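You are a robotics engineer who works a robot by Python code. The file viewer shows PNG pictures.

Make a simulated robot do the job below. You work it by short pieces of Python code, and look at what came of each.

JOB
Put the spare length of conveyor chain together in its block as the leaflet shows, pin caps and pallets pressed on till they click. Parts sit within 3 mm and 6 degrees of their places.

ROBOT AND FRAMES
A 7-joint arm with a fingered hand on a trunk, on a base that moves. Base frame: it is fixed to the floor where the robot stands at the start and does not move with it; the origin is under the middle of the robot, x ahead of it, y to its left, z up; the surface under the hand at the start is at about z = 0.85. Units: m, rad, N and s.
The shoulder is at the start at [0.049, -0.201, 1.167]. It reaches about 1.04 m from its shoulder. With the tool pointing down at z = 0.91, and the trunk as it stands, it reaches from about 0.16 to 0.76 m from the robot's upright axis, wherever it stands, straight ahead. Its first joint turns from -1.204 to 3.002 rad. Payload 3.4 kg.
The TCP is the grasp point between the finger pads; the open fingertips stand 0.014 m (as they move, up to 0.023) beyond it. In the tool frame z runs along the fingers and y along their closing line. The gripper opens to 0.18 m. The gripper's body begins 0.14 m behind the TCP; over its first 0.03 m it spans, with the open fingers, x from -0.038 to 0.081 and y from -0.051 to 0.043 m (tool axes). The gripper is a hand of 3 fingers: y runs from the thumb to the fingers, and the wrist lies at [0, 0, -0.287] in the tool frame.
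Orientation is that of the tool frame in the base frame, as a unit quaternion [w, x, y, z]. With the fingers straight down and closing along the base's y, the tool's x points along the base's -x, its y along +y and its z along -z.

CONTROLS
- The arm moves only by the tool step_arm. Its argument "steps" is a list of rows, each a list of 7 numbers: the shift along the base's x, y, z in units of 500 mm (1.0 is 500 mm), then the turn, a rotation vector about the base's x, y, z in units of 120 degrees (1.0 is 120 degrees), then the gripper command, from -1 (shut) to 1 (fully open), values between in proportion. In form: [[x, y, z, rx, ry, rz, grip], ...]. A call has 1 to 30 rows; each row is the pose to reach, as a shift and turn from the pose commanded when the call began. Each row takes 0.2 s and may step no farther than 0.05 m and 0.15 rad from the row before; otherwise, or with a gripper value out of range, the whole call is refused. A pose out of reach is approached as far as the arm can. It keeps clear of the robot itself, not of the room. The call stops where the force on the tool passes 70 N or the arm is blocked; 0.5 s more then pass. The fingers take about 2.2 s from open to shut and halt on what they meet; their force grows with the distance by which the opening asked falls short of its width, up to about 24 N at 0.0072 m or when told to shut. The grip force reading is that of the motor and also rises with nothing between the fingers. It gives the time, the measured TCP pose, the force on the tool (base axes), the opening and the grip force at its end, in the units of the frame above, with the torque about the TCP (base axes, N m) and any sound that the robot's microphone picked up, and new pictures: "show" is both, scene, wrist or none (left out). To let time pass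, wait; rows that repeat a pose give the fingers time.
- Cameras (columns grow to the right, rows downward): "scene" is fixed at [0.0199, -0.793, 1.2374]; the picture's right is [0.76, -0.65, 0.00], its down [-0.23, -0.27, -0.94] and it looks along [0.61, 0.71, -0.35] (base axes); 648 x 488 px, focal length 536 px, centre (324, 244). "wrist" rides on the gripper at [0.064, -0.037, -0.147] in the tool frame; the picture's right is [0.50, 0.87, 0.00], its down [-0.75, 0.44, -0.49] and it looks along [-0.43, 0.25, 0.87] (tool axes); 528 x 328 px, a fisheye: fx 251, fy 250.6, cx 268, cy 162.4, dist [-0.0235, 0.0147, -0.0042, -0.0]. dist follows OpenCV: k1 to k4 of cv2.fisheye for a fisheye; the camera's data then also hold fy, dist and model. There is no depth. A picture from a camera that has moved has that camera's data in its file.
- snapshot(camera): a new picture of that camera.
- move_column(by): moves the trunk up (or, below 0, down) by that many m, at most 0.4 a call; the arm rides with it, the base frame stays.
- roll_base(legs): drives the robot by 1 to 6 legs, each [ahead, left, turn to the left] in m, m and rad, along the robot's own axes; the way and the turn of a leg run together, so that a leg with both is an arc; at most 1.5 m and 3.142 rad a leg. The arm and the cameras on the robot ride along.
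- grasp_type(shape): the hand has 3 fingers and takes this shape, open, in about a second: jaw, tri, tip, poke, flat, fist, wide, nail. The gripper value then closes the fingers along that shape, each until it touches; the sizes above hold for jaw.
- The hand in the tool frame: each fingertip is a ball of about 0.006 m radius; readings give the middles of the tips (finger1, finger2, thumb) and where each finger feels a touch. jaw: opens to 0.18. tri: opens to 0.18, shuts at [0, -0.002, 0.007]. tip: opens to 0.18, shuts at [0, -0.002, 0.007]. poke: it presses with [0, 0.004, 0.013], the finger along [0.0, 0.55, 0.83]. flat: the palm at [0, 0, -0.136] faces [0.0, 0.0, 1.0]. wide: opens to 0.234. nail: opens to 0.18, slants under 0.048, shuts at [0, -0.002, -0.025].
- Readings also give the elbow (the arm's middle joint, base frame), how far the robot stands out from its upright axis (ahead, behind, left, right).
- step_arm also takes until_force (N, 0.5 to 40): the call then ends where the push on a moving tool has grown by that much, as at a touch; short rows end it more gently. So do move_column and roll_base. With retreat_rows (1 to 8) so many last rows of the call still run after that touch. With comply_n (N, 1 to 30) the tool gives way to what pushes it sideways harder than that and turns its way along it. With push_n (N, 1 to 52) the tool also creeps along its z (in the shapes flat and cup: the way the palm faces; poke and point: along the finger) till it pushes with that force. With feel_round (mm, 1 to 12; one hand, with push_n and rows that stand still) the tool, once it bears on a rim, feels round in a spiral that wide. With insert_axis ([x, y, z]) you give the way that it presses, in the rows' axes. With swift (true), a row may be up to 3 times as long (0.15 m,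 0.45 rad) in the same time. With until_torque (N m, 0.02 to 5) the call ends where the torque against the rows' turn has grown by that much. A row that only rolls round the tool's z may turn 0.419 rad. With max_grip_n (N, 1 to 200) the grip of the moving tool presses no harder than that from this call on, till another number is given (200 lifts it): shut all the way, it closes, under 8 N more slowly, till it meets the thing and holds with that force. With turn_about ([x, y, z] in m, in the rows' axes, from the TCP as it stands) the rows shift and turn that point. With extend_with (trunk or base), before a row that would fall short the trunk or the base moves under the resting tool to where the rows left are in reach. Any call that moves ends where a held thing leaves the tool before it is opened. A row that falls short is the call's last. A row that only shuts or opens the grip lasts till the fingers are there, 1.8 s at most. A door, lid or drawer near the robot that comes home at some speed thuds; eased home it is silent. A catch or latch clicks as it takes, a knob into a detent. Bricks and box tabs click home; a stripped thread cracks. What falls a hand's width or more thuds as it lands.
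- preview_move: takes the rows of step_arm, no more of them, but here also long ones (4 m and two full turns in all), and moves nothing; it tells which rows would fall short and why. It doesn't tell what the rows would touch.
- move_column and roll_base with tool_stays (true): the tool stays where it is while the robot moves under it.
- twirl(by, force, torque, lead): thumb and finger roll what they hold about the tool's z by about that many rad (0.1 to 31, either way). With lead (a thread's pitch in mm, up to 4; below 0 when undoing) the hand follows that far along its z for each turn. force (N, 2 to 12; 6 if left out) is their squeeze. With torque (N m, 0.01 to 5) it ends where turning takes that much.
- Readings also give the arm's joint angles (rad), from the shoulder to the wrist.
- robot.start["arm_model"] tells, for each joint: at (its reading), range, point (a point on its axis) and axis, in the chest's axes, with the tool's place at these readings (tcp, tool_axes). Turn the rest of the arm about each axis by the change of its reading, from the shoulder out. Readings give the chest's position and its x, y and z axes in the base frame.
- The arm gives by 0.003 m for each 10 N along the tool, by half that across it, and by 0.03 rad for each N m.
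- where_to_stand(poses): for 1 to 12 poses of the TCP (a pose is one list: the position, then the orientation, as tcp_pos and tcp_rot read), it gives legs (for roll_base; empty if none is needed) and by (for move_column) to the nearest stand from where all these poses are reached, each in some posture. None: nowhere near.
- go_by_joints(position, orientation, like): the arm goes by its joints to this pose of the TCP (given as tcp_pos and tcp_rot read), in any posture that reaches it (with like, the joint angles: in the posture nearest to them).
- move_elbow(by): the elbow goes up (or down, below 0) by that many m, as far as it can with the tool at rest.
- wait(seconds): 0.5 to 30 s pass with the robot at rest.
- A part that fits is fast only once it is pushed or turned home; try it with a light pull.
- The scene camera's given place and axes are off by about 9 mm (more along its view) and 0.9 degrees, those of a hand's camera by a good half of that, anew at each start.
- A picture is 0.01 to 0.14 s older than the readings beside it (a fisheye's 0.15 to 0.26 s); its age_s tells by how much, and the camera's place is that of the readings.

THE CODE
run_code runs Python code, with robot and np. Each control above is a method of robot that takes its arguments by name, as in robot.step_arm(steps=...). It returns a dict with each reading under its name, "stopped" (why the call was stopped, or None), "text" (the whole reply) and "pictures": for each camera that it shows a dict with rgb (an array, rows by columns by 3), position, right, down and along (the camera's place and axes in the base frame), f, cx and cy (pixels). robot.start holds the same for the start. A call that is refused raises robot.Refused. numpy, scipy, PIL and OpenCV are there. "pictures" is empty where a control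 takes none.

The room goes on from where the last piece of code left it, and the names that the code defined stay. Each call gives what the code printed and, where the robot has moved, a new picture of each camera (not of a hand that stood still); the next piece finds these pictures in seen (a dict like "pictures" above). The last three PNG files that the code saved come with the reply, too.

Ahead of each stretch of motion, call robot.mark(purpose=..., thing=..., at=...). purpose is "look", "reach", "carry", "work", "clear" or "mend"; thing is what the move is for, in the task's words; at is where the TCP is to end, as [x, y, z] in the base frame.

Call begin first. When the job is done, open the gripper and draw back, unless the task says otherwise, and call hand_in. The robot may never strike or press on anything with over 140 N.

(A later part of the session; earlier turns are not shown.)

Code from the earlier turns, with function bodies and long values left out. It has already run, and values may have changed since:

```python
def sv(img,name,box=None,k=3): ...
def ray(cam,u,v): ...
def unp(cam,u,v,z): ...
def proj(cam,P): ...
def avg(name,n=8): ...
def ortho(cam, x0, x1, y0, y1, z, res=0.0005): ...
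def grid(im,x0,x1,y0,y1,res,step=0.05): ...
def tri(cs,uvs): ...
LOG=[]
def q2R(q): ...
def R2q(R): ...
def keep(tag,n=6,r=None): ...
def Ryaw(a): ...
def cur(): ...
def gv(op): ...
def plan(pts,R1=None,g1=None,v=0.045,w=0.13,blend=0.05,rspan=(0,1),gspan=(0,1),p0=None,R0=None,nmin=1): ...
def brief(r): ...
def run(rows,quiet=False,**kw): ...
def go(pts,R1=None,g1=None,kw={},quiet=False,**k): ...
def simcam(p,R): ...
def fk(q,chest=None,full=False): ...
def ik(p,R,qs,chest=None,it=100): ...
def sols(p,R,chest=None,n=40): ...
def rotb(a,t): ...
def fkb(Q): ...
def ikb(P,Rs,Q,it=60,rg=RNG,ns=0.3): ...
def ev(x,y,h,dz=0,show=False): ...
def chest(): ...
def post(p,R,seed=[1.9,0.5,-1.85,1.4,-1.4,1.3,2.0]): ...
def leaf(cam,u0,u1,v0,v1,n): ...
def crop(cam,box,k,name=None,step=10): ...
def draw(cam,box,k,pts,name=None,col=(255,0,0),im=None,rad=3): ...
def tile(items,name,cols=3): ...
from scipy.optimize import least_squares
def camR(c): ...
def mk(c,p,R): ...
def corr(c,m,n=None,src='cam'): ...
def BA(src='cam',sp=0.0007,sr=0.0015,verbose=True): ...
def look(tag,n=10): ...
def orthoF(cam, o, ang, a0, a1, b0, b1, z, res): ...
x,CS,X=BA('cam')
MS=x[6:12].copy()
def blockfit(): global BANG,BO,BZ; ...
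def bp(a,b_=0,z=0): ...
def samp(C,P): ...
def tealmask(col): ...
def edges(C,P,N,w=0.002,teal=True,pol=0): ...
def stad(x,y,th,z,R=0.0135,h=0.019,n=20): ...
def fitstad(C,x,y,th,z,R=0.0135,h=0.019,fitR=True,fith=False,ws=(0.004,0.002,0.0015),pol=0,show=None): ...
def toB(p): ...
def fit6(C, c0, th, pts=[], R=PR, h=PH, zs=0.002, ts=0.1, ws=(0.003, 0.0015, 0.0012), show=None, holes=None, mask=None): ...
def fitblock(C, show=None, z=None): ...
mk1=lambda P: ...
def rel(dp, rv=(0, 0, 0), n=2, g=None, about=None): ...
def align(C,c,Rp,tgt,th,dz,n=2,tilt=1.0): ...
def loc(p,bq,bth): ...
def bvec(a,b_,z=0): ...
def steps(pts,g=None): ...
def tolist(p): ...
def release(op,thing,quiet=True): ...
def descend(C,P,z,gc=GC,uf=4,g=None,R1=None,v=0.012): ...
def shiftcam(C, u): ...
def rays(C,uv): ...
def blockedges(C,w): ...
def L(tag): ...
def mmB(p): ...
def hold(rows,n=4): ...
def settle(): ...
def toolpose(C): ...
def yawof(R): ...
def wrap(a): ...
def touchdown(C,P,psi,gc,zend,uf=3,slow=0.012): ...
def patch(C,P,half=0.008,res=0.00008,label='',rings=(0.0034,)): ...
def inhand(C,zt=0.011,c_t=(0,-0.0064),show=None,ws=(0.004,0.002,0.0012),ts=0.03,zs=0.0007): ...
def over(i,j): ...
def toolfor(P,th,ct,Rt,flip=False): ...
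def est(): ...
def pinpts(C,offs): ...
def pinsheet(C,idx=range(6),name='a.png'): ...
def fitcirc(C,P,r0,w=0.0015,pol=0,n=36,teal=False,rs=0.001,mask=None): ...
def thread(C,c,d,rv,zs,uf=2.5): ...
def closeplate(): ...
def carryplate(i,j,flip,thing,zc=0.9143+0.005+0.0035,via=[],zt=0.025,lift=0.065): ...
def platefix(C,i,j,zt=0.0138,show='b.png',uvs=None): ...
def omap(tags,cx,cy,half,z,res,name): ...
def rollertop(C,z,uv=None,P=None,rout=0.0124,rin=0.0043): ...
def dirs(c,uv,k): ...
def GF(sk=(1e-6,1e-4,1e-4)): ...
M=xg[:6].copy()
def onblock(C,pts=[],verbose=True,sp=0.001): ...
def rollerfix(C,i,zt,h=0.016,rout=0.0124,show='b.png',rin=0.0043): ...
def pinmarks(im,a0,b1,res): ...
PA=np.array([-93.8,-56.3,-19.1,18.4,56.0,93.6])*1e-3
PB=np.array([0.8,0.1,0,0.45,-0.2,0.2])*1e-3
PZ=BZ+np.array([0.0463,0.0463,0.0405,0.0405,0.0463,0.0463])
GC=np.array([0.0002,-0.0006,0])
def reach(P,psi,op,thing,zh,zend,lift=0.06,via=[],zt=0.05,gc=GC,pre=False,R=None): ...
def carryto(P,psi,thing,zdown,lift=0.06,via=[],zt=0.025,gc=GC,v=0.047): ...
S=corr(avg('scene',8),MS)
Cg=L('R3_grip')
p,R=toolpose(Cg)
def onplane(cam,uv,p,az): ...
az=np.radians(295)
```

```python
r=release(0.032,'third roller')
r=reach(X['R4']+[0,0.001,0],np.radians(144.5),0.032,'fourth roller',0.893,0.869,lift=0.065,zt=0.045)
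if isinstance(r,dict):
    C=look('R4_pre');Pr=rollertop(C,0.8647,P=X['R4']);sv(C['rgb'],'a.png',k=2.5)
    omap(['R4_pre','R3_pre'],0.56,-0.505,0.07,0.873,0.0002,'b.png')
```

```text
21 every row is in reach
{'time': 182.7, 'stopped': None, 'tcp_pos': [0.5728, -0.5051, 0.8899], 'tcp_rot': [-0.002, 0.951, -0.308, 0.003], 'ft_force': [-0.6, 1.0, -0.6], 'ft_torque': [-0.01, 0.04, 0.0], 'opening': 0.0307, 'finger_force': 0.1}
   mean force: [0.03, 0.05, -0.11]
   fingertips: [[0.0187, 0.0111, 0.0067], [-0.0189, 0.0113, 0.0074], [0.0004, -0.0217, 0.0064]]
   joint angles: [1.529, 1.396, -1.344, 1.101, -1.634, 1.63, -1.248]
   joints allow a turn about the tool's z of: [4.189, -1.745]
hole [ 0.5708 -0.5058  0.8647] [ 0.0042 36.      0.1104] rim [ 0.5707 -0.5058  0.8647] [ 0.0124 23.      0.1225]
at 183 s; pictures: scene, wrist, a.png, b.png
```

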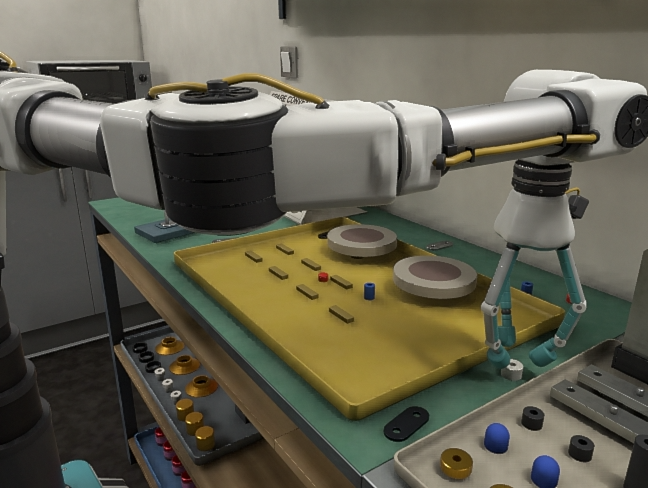

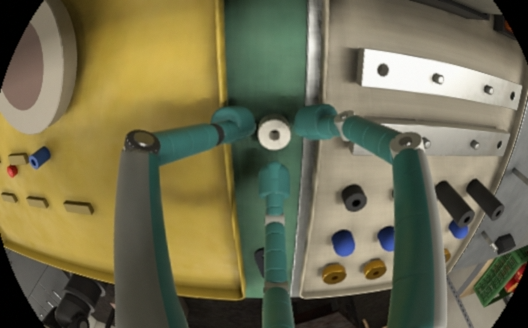

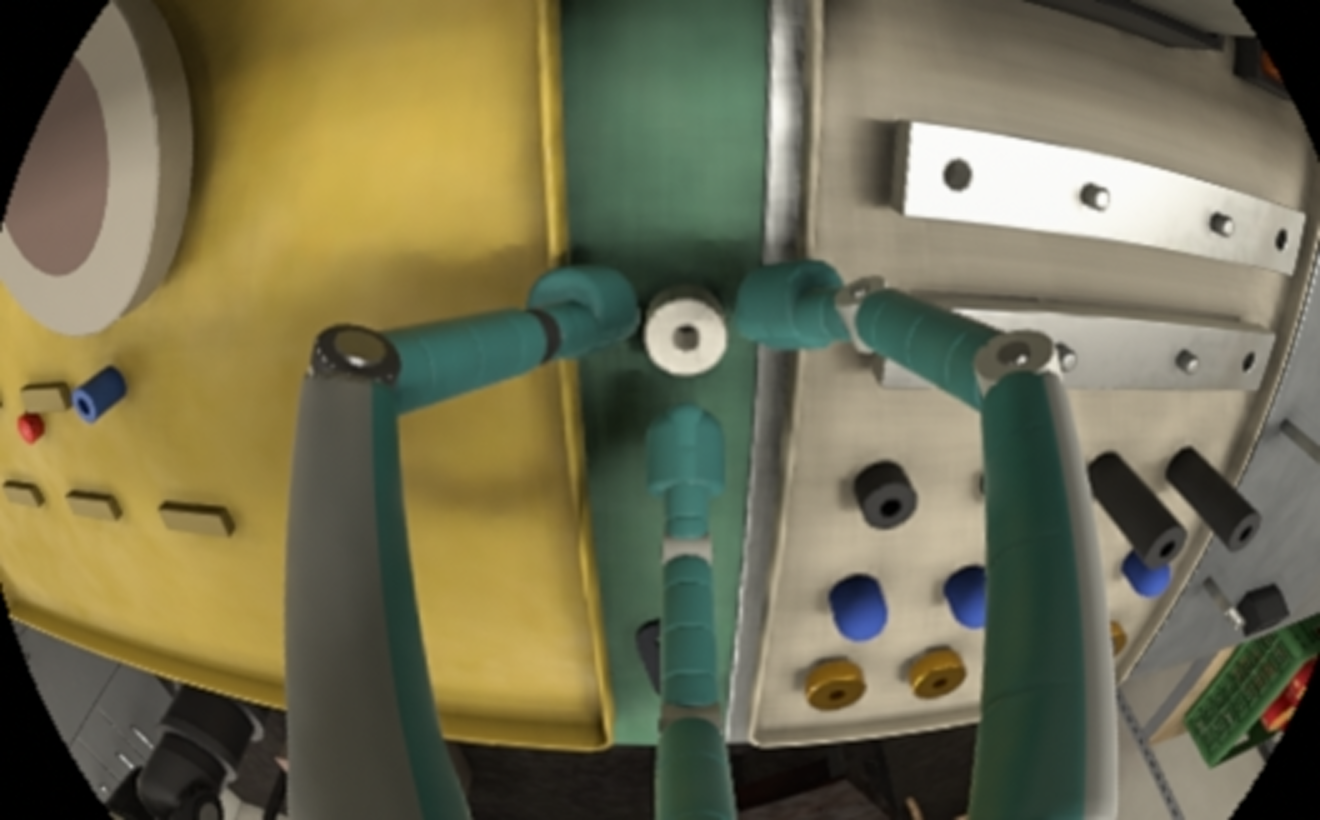

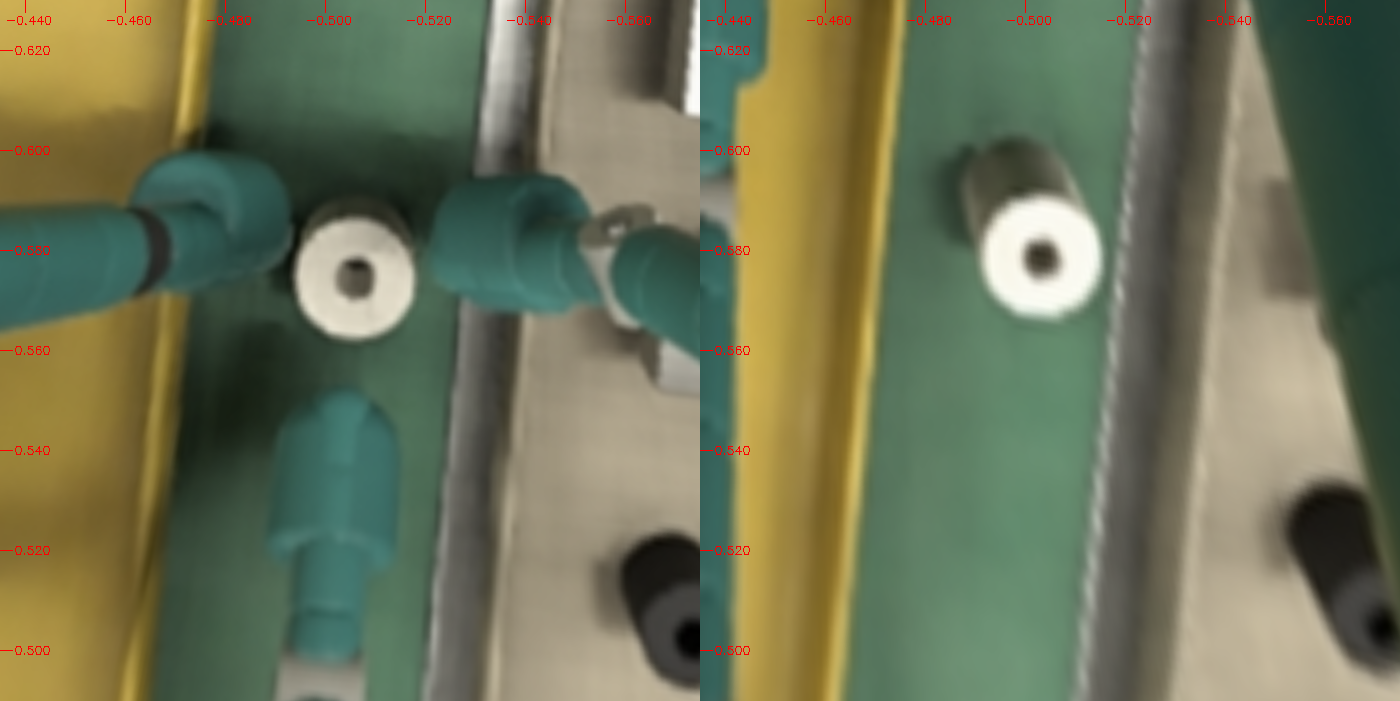

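```python
robot.mark(purpose='reach',thing='fourth roller',at=[0.571,-0.506,0.868])
r=descend(C,Pr+[0,-0.0004,0],0.8678,gc=GC,uf=3);brief(r)
if r['tcp_pos'][2]<0.8705:
    r=run([[0,0,0,0,0,0,-1]],max_grip_n=8)
C=look('R4_grip');p,R=toolpose(C);print(p)
P=rollertop(C,0.8647,P=Pr);print('in hand',(R.T@(P-p)*1e3).round(1))
sv(C['rgb'],'a.png',box=(200,70,350,200),k=6)
```

```text
lateral mm [-3.66 -1.23  0.  ]
{'time': 184.1, 'stopped': None, 'tcp_pos': [0.5687, -0.5061, 0.8686], 'tcp_rot': [-0.003, 0.951, -0.308, 0.003], 'ft_force': [0.1, -0.1, -0.5], 'ft_torque': [0.03, -0.01, -0.01], 'opening': 0.0307, 'finger_force': 0.0}
   fingertips: [[0.0187, 0.0111, 0.0067], [-0.0189, 0.0113, 0.0074], [0.0004, -0.0217, 0.0064]]
   joint angles: [1.484, 1.408, -1.356, 1.112, -1.613, 1.578, -1.248]
   joints allow a turn about the tool's z of: [4.189, -1.745]
{'time': 185.2, 'stopped': None, 'tcp_pos': [0.5696, -0.5075, 0.8669], 'tcp_rot': [-0.003, 0.951, -0.308, 0.003], 'ft_force': [0.5, 0.9, 0.9], 'ft_torque': [-0.01, -0.02, 0.0], 'opening': 0.021, 'finger_force': 7.9}
   mean force: [0.03, -0.23, 0.17]
   fingertips: [[0.0143, 0.0071, 0.0071], [-0.0144, 0.0081, 0.0071], [0.0001, -0.0149, 0.0071]]
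   touch: [[0.0108, 0.0058, 0.0069], [-0.0111, 0.0059, 0.0072], [-0.0016, -0.0109, 0.0065]]
   joint angles: [1.482, 1.407, -1.356, 1.108, -1.613, 1.578, -1.248]
   joints allow a turn about the tool's z of: [4.189, -1.745]
[ 0.5703 -0.5069  0.87  ]
hole [ 0.5688 -0.508   0.8647] [ 0.0043 36.      0.0909] rim [ 0.5689 -0.5081  0.8647] [ 0.0127 16.      0.1324]
in hand [-0.6  1.8  5.2]
at 185 s; pictures: scene, wrist, a.png
```

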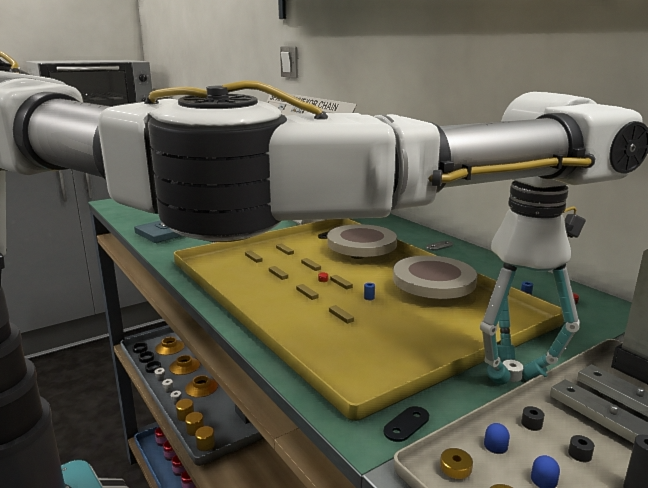

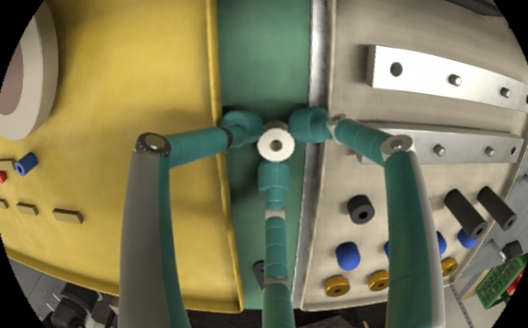

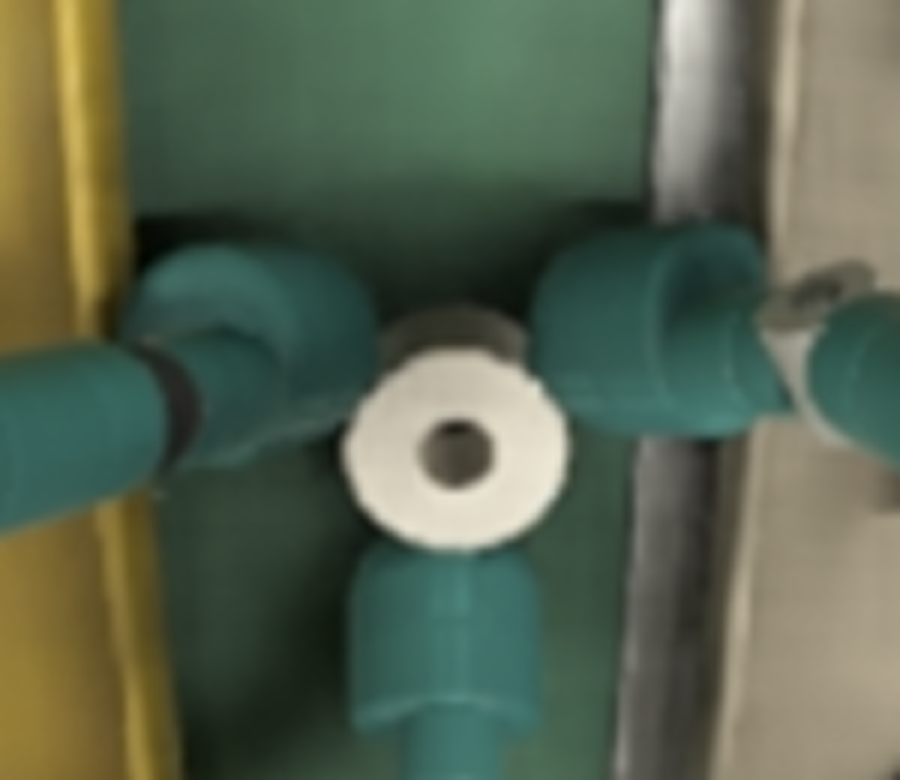

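```python
r=carryto(bp(PA[4],PB[4],PZ[4]+0.005+0.016+0.0035),np.radians(124),'fourth roller onto pin 5',0.894,lift=0.08,gc=np.array([0,0.0008,0]))
C0=look('R4_hover');C=onblock(C0);pinsheet(C);top,o2,ob=rollerfix(C,4,0.0035)
```

```text
21 every row is in reach
{'time': 190.4, 'stopped': None, 'tcp_pos': [0.6239, 0.291, 0.9407], 'tcp_rot': [-0.001, 0.884, -0.468, -0.004], 'ft_force': [-0.6, 0.4, -1.0], 'ft_torque': [-0.03, 0.03, 0.0], 'opening': 0.0205, 'finger_force': 8.1}
   mean force: [0.12, 0.63, -0.43]
   fingertips: [[0.0127, 0.0078, 0.0076], [-0.0144, 0.0081, 0.0071], [0.0001, -0.0149, 0.0071]]
   touch: [[0.0091, 0.0066, 0.007], [-0.0111, 0.0065, 0.0068], [-0.0019, -0.0105, 0.0069]]
   joint angles: [1.698, 0.061, -1.438, 1.22, -1.588, 1.705, 0.562]
   joints allow a turn about the tool's z of: [2.443, -3.491]
cam shift mm [-0.47  0.67 -0.69] deg [-0.01  0.    0.01] edges [(96, 0.02), (117, 0.06), (40, -0.0), (16, -0.1)] pts []
hole [54.41  1.31] [ 0.0042 36.      0.0581] rim [54.28  1.25] [ 0.0123 22.      0.1953] bottom [54.68  1.32] (14, np.float64(0.14446295874749257)) pin 56.0 -0.2 top z 0.937724925678156 gap 0.007605041112810573 in hand [-0.9  1.4  3.5]
at 190 s; pictures: scene, wrist, a.png, b.png
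```

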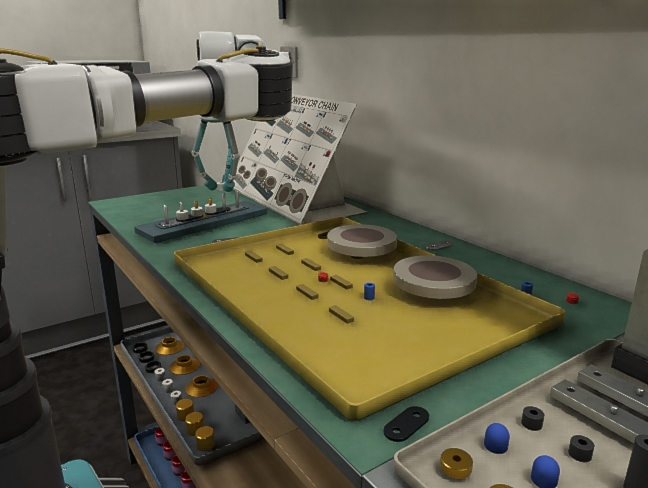

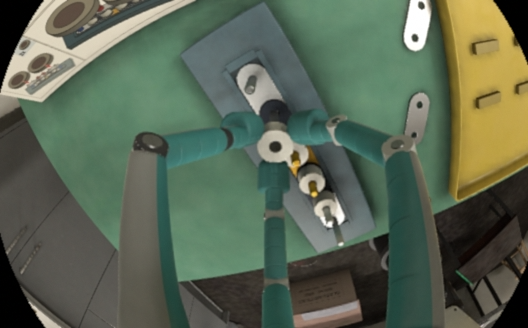

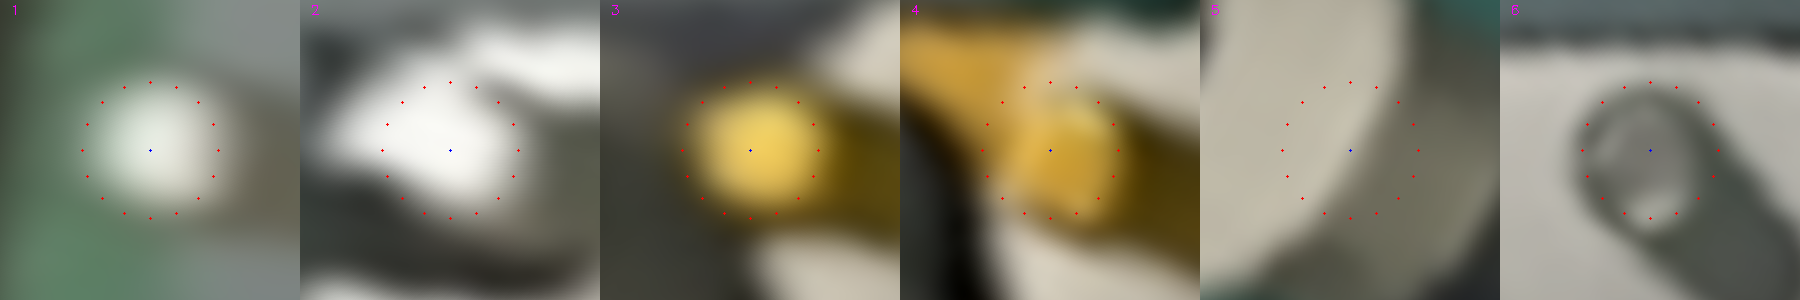

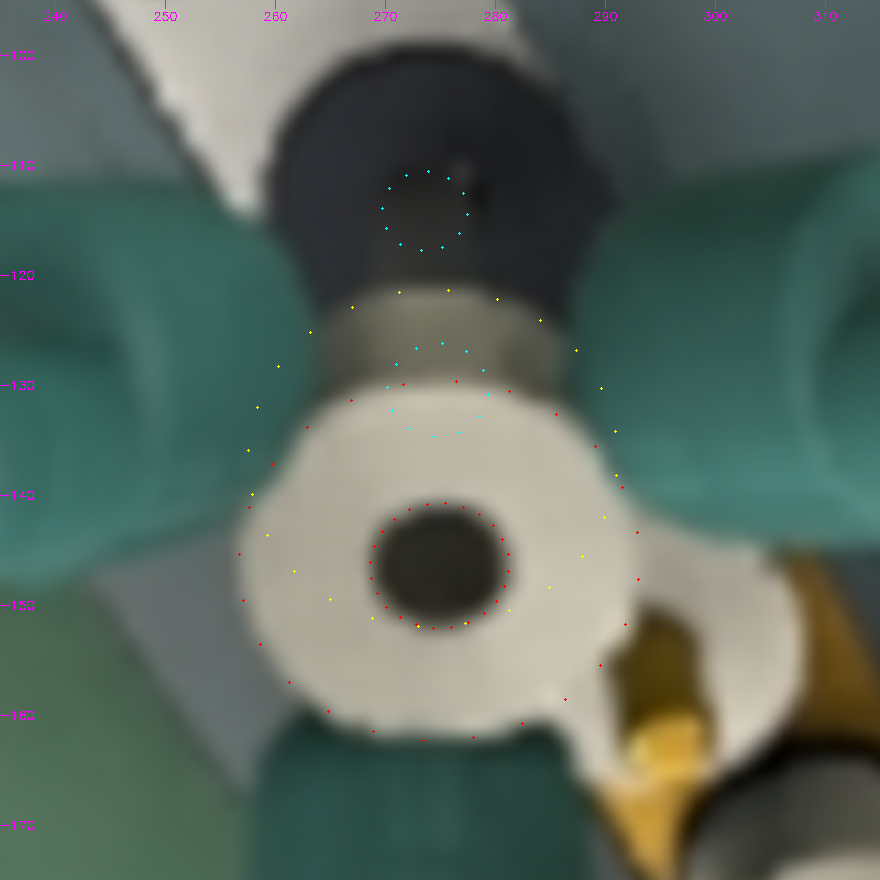

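```python
robot.mark(purpose='carry',thing='fourth roller onto pin 5',at=[0.625,0.290,0.894])
d=bvec(0.0014,-0.0011)
r=thread(C,top,d,[0,0,0],[2.5,5.5,8,11,16,21,26,31,36,41,45.5,48],uf=4)
```

```text
{'time': 193.2, 'stopped': None, 'tcp_pos': [0.6262, 0.2909, 0.8933], 'tcp_rot': [-0.001, 0.884, -0.468, -0.004], 'ft_force': [0.5, 0.2, 1.8], 'ft_torque': [-0.02, -0.01, -0.01], 'opening': 0.0201, 'finger_force': 8.4}
   fingertips: [[0.0127, 0.0078, 0.0076], [-0.0144, 0.0081, 0.0071], [0.0001, -0.0149, 0.0071]]
   touch: [[0.0099, 0.0071, 0.0064], [-0.0111, 0.0077, 0.0071], [-0.0021, -0.0104, 0.007]]
   joint angles: [1.637, 0.068, -1.475, 1.229, -1.63, 1.646, 0.56]
   joints allow a turn about the tool's z of: [2.443, -3.491]
at 193 s; pictures: scene, wrist
```

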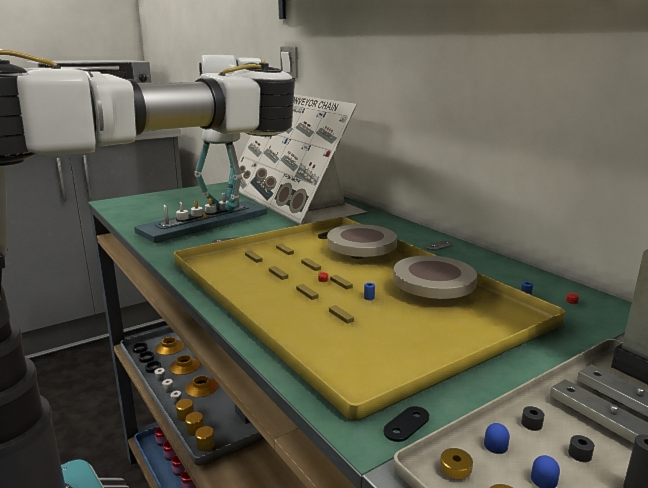

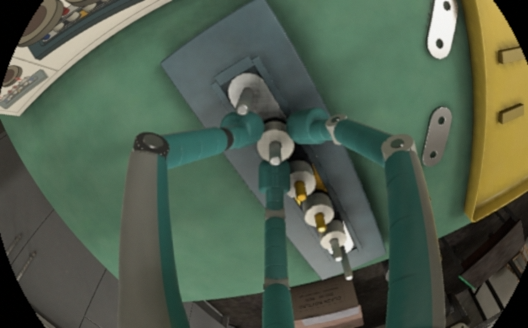

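```python
for P,nm in ((np.array([0.735,0.033,0.856]),'k4'),(np.array([0.398,-0.483,0.852]),'k3')):
    print(nm)
    for i,c_ in enumerate(LOG):
        cc=corr(c_,M);uv=proj(cc,P)
        if 0<uv[0]<528 and 0<uv[1]<328 and np.hypot(uv[0]-268,uv[1]-162)<275: print('  ',c_['tag'],uv.round(0),cc['position'].round(3),round(float(np.linalg.norm(cc['position']-P)),3))
```

```text
k4
   start [327. 265.] [ 0.328 -0.395  1.281] 0.728
   rolled [299. 233.] [ 0.403 -0.246  1.28 ] 0.607
   leaflet [128.  10.] [0.562 0.247 1.173] 0.419
   G_hover [508. 128.] [0.608 0.332 1.066] 0.387
   G_low [493. 120.] [0.596 0.346 1.056] 0.397
   G_down [495. 121.] [0.595 0.346 1.053] 0.396
   G_down2 [502. 131.] [0.595 0.338 1.056] 0.391
   G_down3 [499. 130.] [0.588 0.336 1.059] 0.393
   G_down4 [500. 129.] [0.589 0.336 1.058] 0.392
   G_down5 [506. 131.] [0.594 0.334 1.057] 0.388
   G_down6 [506. 131.] [0.593 0.334 1.057] 0.389
   G_rel [506. 131.] [0.593 0.334 1.057] 0.389
   B_hover [486. 175.] [0.683 0.34  1.051] 0.367
   B_hover2 [487. 175.] [0.682 0.34  1.051] 0.367
   B_low [472. 172.] [0.671 0.348 1.047] 0.374
   B_down [472. 173.] [0.668 0.347 1.046] 0.373
   B_down2 [470. 176.] [0.668 0.347 1.045] 0.373
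   B_rel [471. 177.] [0.668 0.348 1.043] 0.372
   k2_hover [503. 102.] [0.589 0.322 1.09 ] 0.4
   k2_down [528. 114.] [0.587 0.32  1.04 ] 0.371
   k2_rel [528. 114.] [0.587 0.32  1.04 ] 0.372
   k1_hover [42. 95.] [0.55  0.254 1.089] 0.371
   k1_down [ 18. 113.] [0.547 0.251 1.04 ] 0.342
   k1_rel [ 18. 113.] [0.547 0.251 1.041] 0.342
   R1_pre [11. 79.] [ 0.448 -0.093  1.057] 0.372
   R1_pre2 [ 4. 86.] [ 0.457 -0.095  1.039] 0.357
   R2_pre [ 27. 209.] [ 0.633 -0.386  1.047] 0.472
   R2_grip [ 19. 218.] [ 0.633 -0.384  1.023] 0.461
k3
   start [201.  48.] [ 0.328 -0.395  1.281] 0.444
   overA [463. 278.] [0.493 0.188 1.095] 0.72
   G_pre [168. 280.] [ 0.404 -0.112  1.066] 0.428
   G_hover [453. 313.] [0.608 0.332 1.066] 0.869
   G_low [443. 300.] [0.596 0.346 1.056] 0.877
   G_down [443. 302.] [0.595 0.346 1.053] 0.875
   G_down2 [445. 315.] [0.595 0.338 1.056] 0.869
   G_down3 [446. 318.] [0.588 0.336 1.059] 0.866
   G_down4 [449. 319.] [0.589 0.336 1.058] 0.865
   G_down5 [450. 319.] [0.594 0.334 1.057] 0.865
   G_down6 [450. 319.] [0.593 0.334 1.057] 0.865
   G_rel [450. 319.] [0.593 0.334 1.057] 0.865
   B_pre [427. 267.] [ 0.508 -0.045  1.074] 0.503
   B_hover [437. 328.] [0.683 0.34  1.051] 0.893
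   B_hover2 [438. 328.] [0.682 0.34  1.051] 0.893
   B_low [425. 324.] [0.671 0.348 1.047] 0.896
   B_down [424. 326.] [0.668 0.347 1.046] 0.894
   B_down2 [420. 328.] [0.668 0.347 1.045] 0.894
   k2_pre [376. 227.] [ 0.579 -0.356  1.038] 0.289
   k2_touch [383. 238.] [ 0.579 -0.353  1.021] 0.28
   k2_lift [378. 227.] [ 0.579 -0.352  1.036] 0.289
   k2_hover [460. 300.] [0.589 0.322 1.09 ] 0.861
   k2_down [465. 313.] [0.587 0.32  1.04 ] 0.846
   k2_rel [465. 313.] [0.587 0.32  1.04 ] 0.846
   R2_pre [461. 170.] [ 0.633 -0.386  1.047] 0.321
   R2_grip [474. 180.] [ 0.633 -0.384  1.023] 0.307
   R3_pre [315. 300.] [ 0.746 -0.441  1.045] 0.401
   R3_grip [318. 310.] [ 0.746 -0.439  1.025] 0.391
   R4_pre [268. 265.] [ 0.645 -0.508  1.043] 0.313
   R4_grip [266. 278.] [ 0.641 -0.51   1.021] 0.298
at 193 s; pictures: none, as the robot has not moved
```

```python
omap(['rolled','B_rel','k1_rel'],0.72,0.04,0.12,0.856,0.0004,'a.png')
omap(['rolled','B_rel','k1_rel'],0.72,0.04,0.12,0.873,0.0004,'b.png')
omap(['start','k2_pre','R4_pre'],0.385,-0.47,0.09,0.851,0.0003,'c.png')
```

```text
at 193 s; pictures: a.png, b.png, c.png
```

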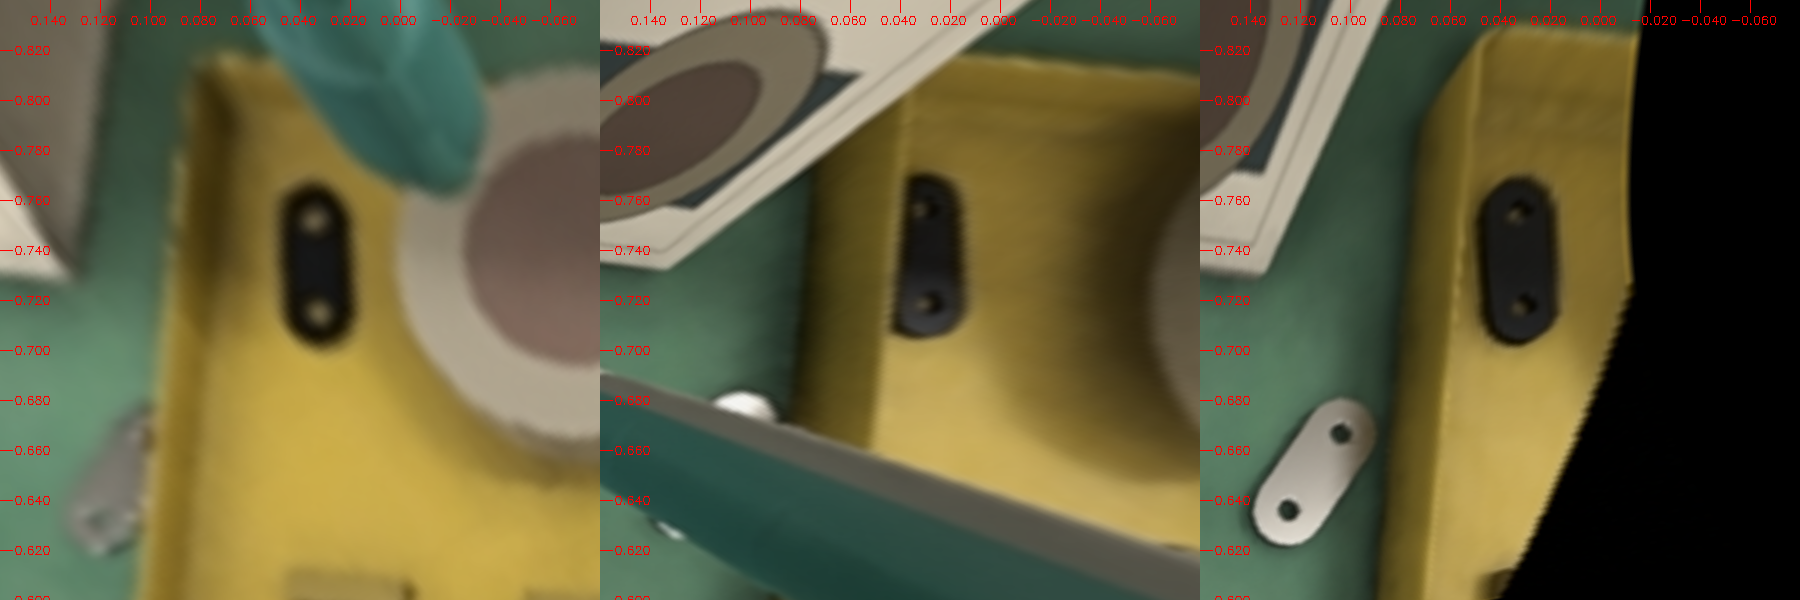

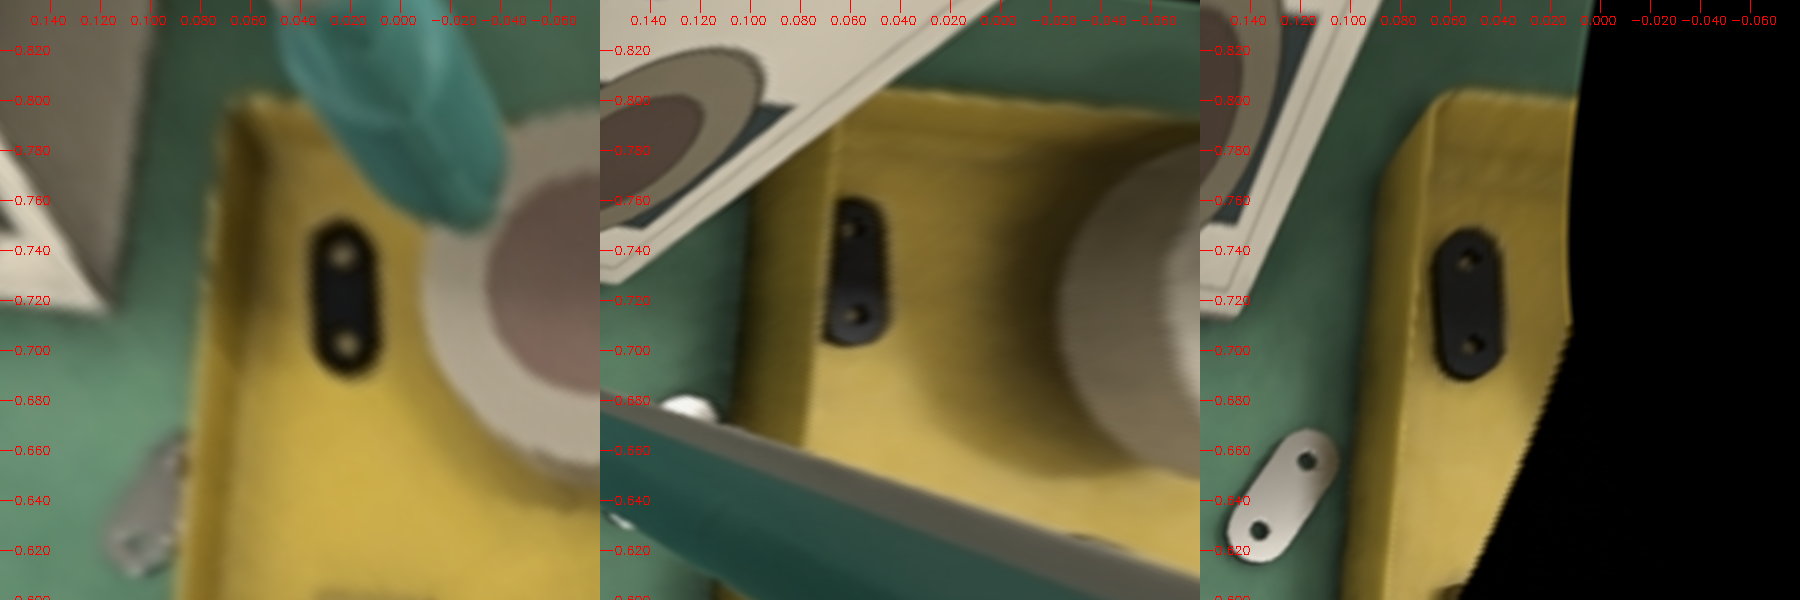

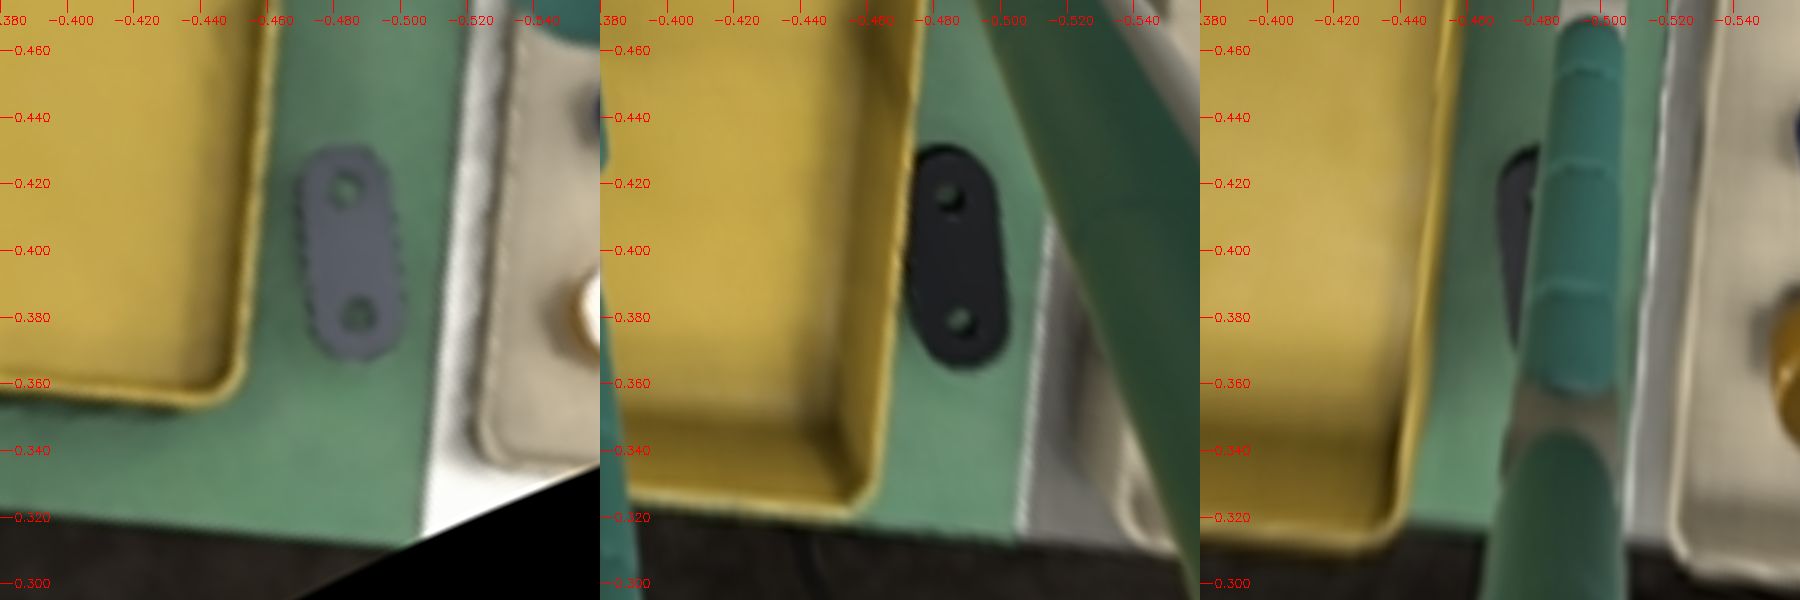

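```python
for c_ in LOG:
    if c_['tag'] in ('k2_pre','k2_touch','k2_lift','k1_pre','k1_hover','k1_rel','R1_pre','R1_top','R2_pre','R1_rel'): print(c_['tag'],c_['opening'],(c_['tips']*1e3).round(1).tolist(),c_['tcp'])
S=corr(avg('scene',10),MS)
crop(S,(310,210,490,310),9,'a.png')
crop(L('R4_pre'),(0,0,160,200),5,'b.png')
```

```text
k2_pre 0.0534 [[27.7, 16.2, 7.8], [-29.1, 16.6, 7.3], [0.2, -32.8, 7.7]] [ 0.5062 -0.363   0.8862]
k2_touch 0.0543 [[28.6, 17.2, 7.0], [-29.1, 16.6, 7.3], [0.2, -32.8, 7.7]] [ 0.5071 -0.361   0.8688]
k2_lift 0.0301 [[13.1, 11.3, 4.3], [-12.5, 10.8, 5.4], [-0.6, -19.0, 6.9]] [ 0.5052 -0.3609  0.8851]
k1_pre 0.0475 [[25.9, 15.2, 6.9], [-25.3, 15.5, 7.0], [0.6, -30.6, 6.2]] [ 0.5115 -0.3027  0.8877]
k1_hover 0.0298 [[11.2, 9.9, 4.5], [-11.8, 9.9, 5.3], [-0.7, -19.9, 6.0]] [0.6048 0.299  0.9364]
k1_rel 0.0441 [[25.0, 13.5, 6.8], [-24.6, 14.0, 6.8], [0.3, -27.5, 7.6]] [0.6023 0.2964 0.8896]
R1_pre 0.0353 [[21.4, 11.7, 7.1], [-21.1, 12.3, 7.7], [0.1, -24.8, 7.0]] [ 0.4133 -0.0282  0.9044]
R1_top 0.0057 [[8.5, 4.9, 7.0], [-8.0, 4.5, 7.5], [0.2, -8.9, 7.0]] [ 0.406  -0.0296  0.8839]
R1_rel 0.0353 [[20.0, 10.6, 6.9], [-20.0, 11.0, 6.8], [-0.5, -23.9, 7.3]] [0.5096 0.2831 0.8923]
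R2_pre 0.0374 [[21.7, 13.0, 7.5], [-21.1, 12.3, 6.4], [-0.1, -24.6, 7.1]] [ 0.5739 -0.3451  0.8961]
at 193 s; pictures: a.png, b.png
```

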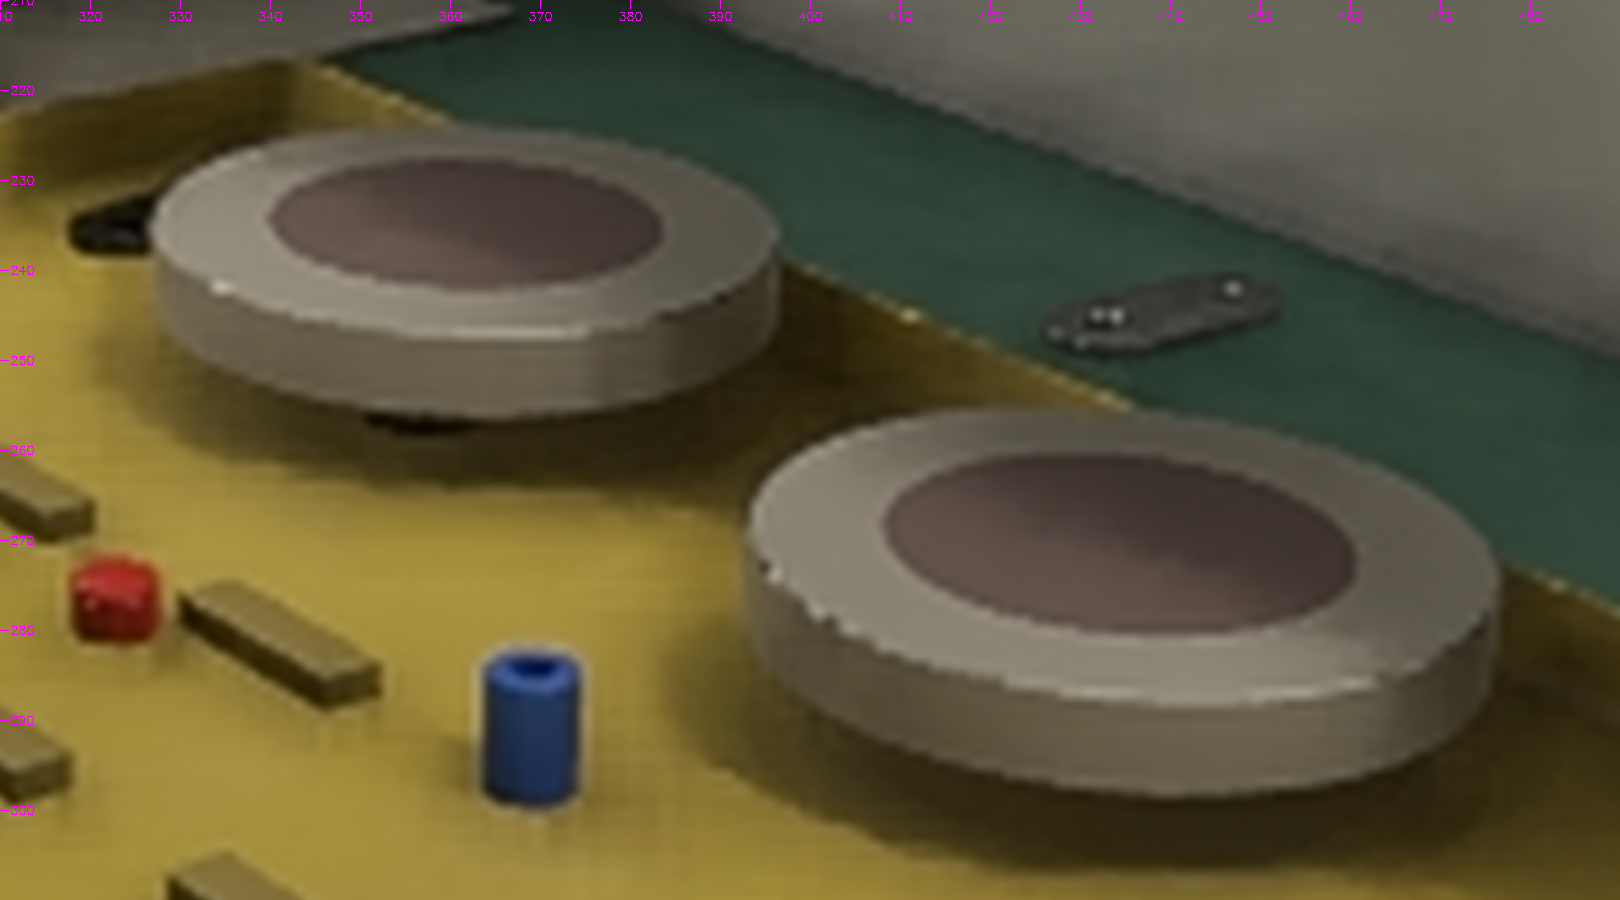

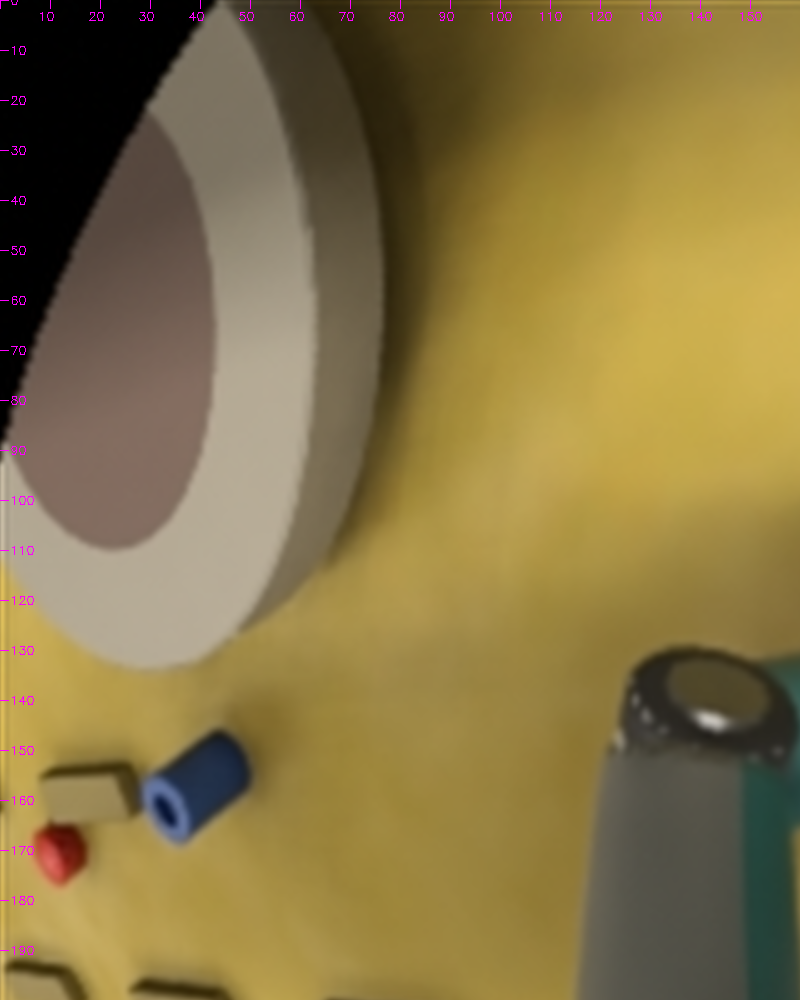

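```python
def ringfit(cams,c0,r0,ws=(0.008,0.004,0.002),n=72,mask=None,fixr=None,verbose=True):
    v=np.r_[c0,r0];a=np.linspace(0,2*np.pi,n,endpoint=False);N=np.c_[np.cos(a),np.sin(a),0*a]
    for w in ws:
        obs=[]
        for cam in cams:
            P=v[:3]+v[3]*N;uv=proj(cam,P);H,W=cam['rgb'].shape[:2]
            vis=(uv[:,0]>4)&(uv[:,0]<W-4)&(uv[:,1]>4)&(uv[:,1]<H-4)
            if cam.get('model')=='fisheye': vis&=np.hypot(uv[:,0]-268,uv[:,1]-162)<262
            E,ok,st=edges(cam,P,N,w,teal=True,pol=0);ok&=vis
            if mask is not None: ok&=mask(cam,N,v)
            obs.append((cam,rays(cam,proj(cam,E[ok])) if ok.any() else np.zeros((0,3))))
        def f(u):
            r=[]
            for cam,D in obs:
                E=cam['position']+D*((u[2]-cam['position'][2])/D[:,2])[:,None]
                r.append((np.linalg.norm(E[:,:2]-u[:2],axis=1)-u[3])/0.0005)
            r.append([(u[2]-c0[2])/0.02])
            if fixr: r.append([(u[3]-fixr)/1e-5])
            return np.concatenate(r)
        o=least_squares(f,v,loss='cauchy',x_scale=0.001);v=o.x
    if verbose: print(v.round(4),[len(D) for _,D in obs],'med %.2f mm'%(np.median(np.abs(o.fun))*0.5))
    return v
for nm,uvS,c_,uvw in (('pal1',(434.5,270.3),L('R2_pre'),(122,83)),('pal2',(361.7,234.8),L('R2_pre'),(34,195))):
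    print(nm,tri([S,c_],[uvS,uvw]))
v1=ringfit([L('R2_pre'),L('R3_pre'),L('R2_grip'),L('R4_pre'),L('start')],np.array([0.695,-0.28,0.895]),0.040)
v2=ringfit([L('R2_pre'),L('rolled'),L('R2_grip'),L('start')],np.array([0.715,-0.08,0.895]),0.040)
```

```text
pal1 (array([ 0.6803, -0.2941,  0.8928]), [array([0.5, 0.2]), array([-0.4,  1.1])])
pal2 (array([ 0.7114, -0.0889,  0.8911]), [array([0.2, 0.5]), array([-0.5,  0.7])])
[ 0.6969 -0.2817  0.9002  0.0434] [65, 42, 66, 15, 55] med 0.87 mm
[ 0.7122 -0.0861  0.8915  0.0425] [72, 72, 50, 60] med 0.31 mm
at 193 s; pictures: none, as the robot has not moved
```

```python
cams1=[L('R2_pre'),L('R3_pre'),L('R2_grip'),L('R4_pre'),L('start'),L('k1_pre'),L('k2_pre')]
v1=ringfit(cams1,np.array([0.6803,-0.2935,0.892]),0.0425,ws=(0.005,0.003,0.002))
v1o=ringfit(cams1,v1[:3]-[0,0,0.001],0.066,ws=(0.005,0.003,0.002))
cams2=[L('R2_pre'),L('rolled'),L('R2_grip'),L('start')]
v2o=ringfit(cams2,v2[:3]-[0,0,0.001],0.066,ws=(0.005,0.003,0.002))
a=np.linspace(0,2*np.pi,49)[:-1];N=np.c_[np.cos(a),np.sin(a),0*a]
im=None
for v,vo in ((v1,v1o),(v2,v2o)):
    im=draw(S,(310,210,490,310),9,np.r_[v[:3]+v[3]*N,vo[:3]+vo[3]*N,vo[:3]+vo[3]*N-[0,0,0.018]],'a.png',im=im,rad=1)
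im=draw(L('R4_pre'),(0,0,160,200),5,np.r_[v1[:3]+v1[3]*N,v1o[:3]+v1o[3]*N,v1o[:3]+v1o[3]*N-[0,0,0.018]],'b.png',rad=1)
print(unp(S,356,258,0.854),unp(S,351,256.5,0.854),unp(S,363,257,0.854))
```

```text
[ 0.6826 -0.2894  0.8921  0.0426] [66, 53, 70, 30, 72, 63, 0] med 0.43 mm
[ 0.6825 -0.2892  0.891   0.0678] [47, 58, 49, 32, 66, 45, 0] med 0.52 mm
[ 0.7116 -0.0863  0.8912  0.0679] [58, 65, 44, 51] med 0.49 mm
[ 0.6852 -0.1013  0.854 ] [ 0.6831 -0.0894  0.854 ] [ 0.6992 -0.1062  0.854 ]
at 193 s; pictures: a.png, b.png
```

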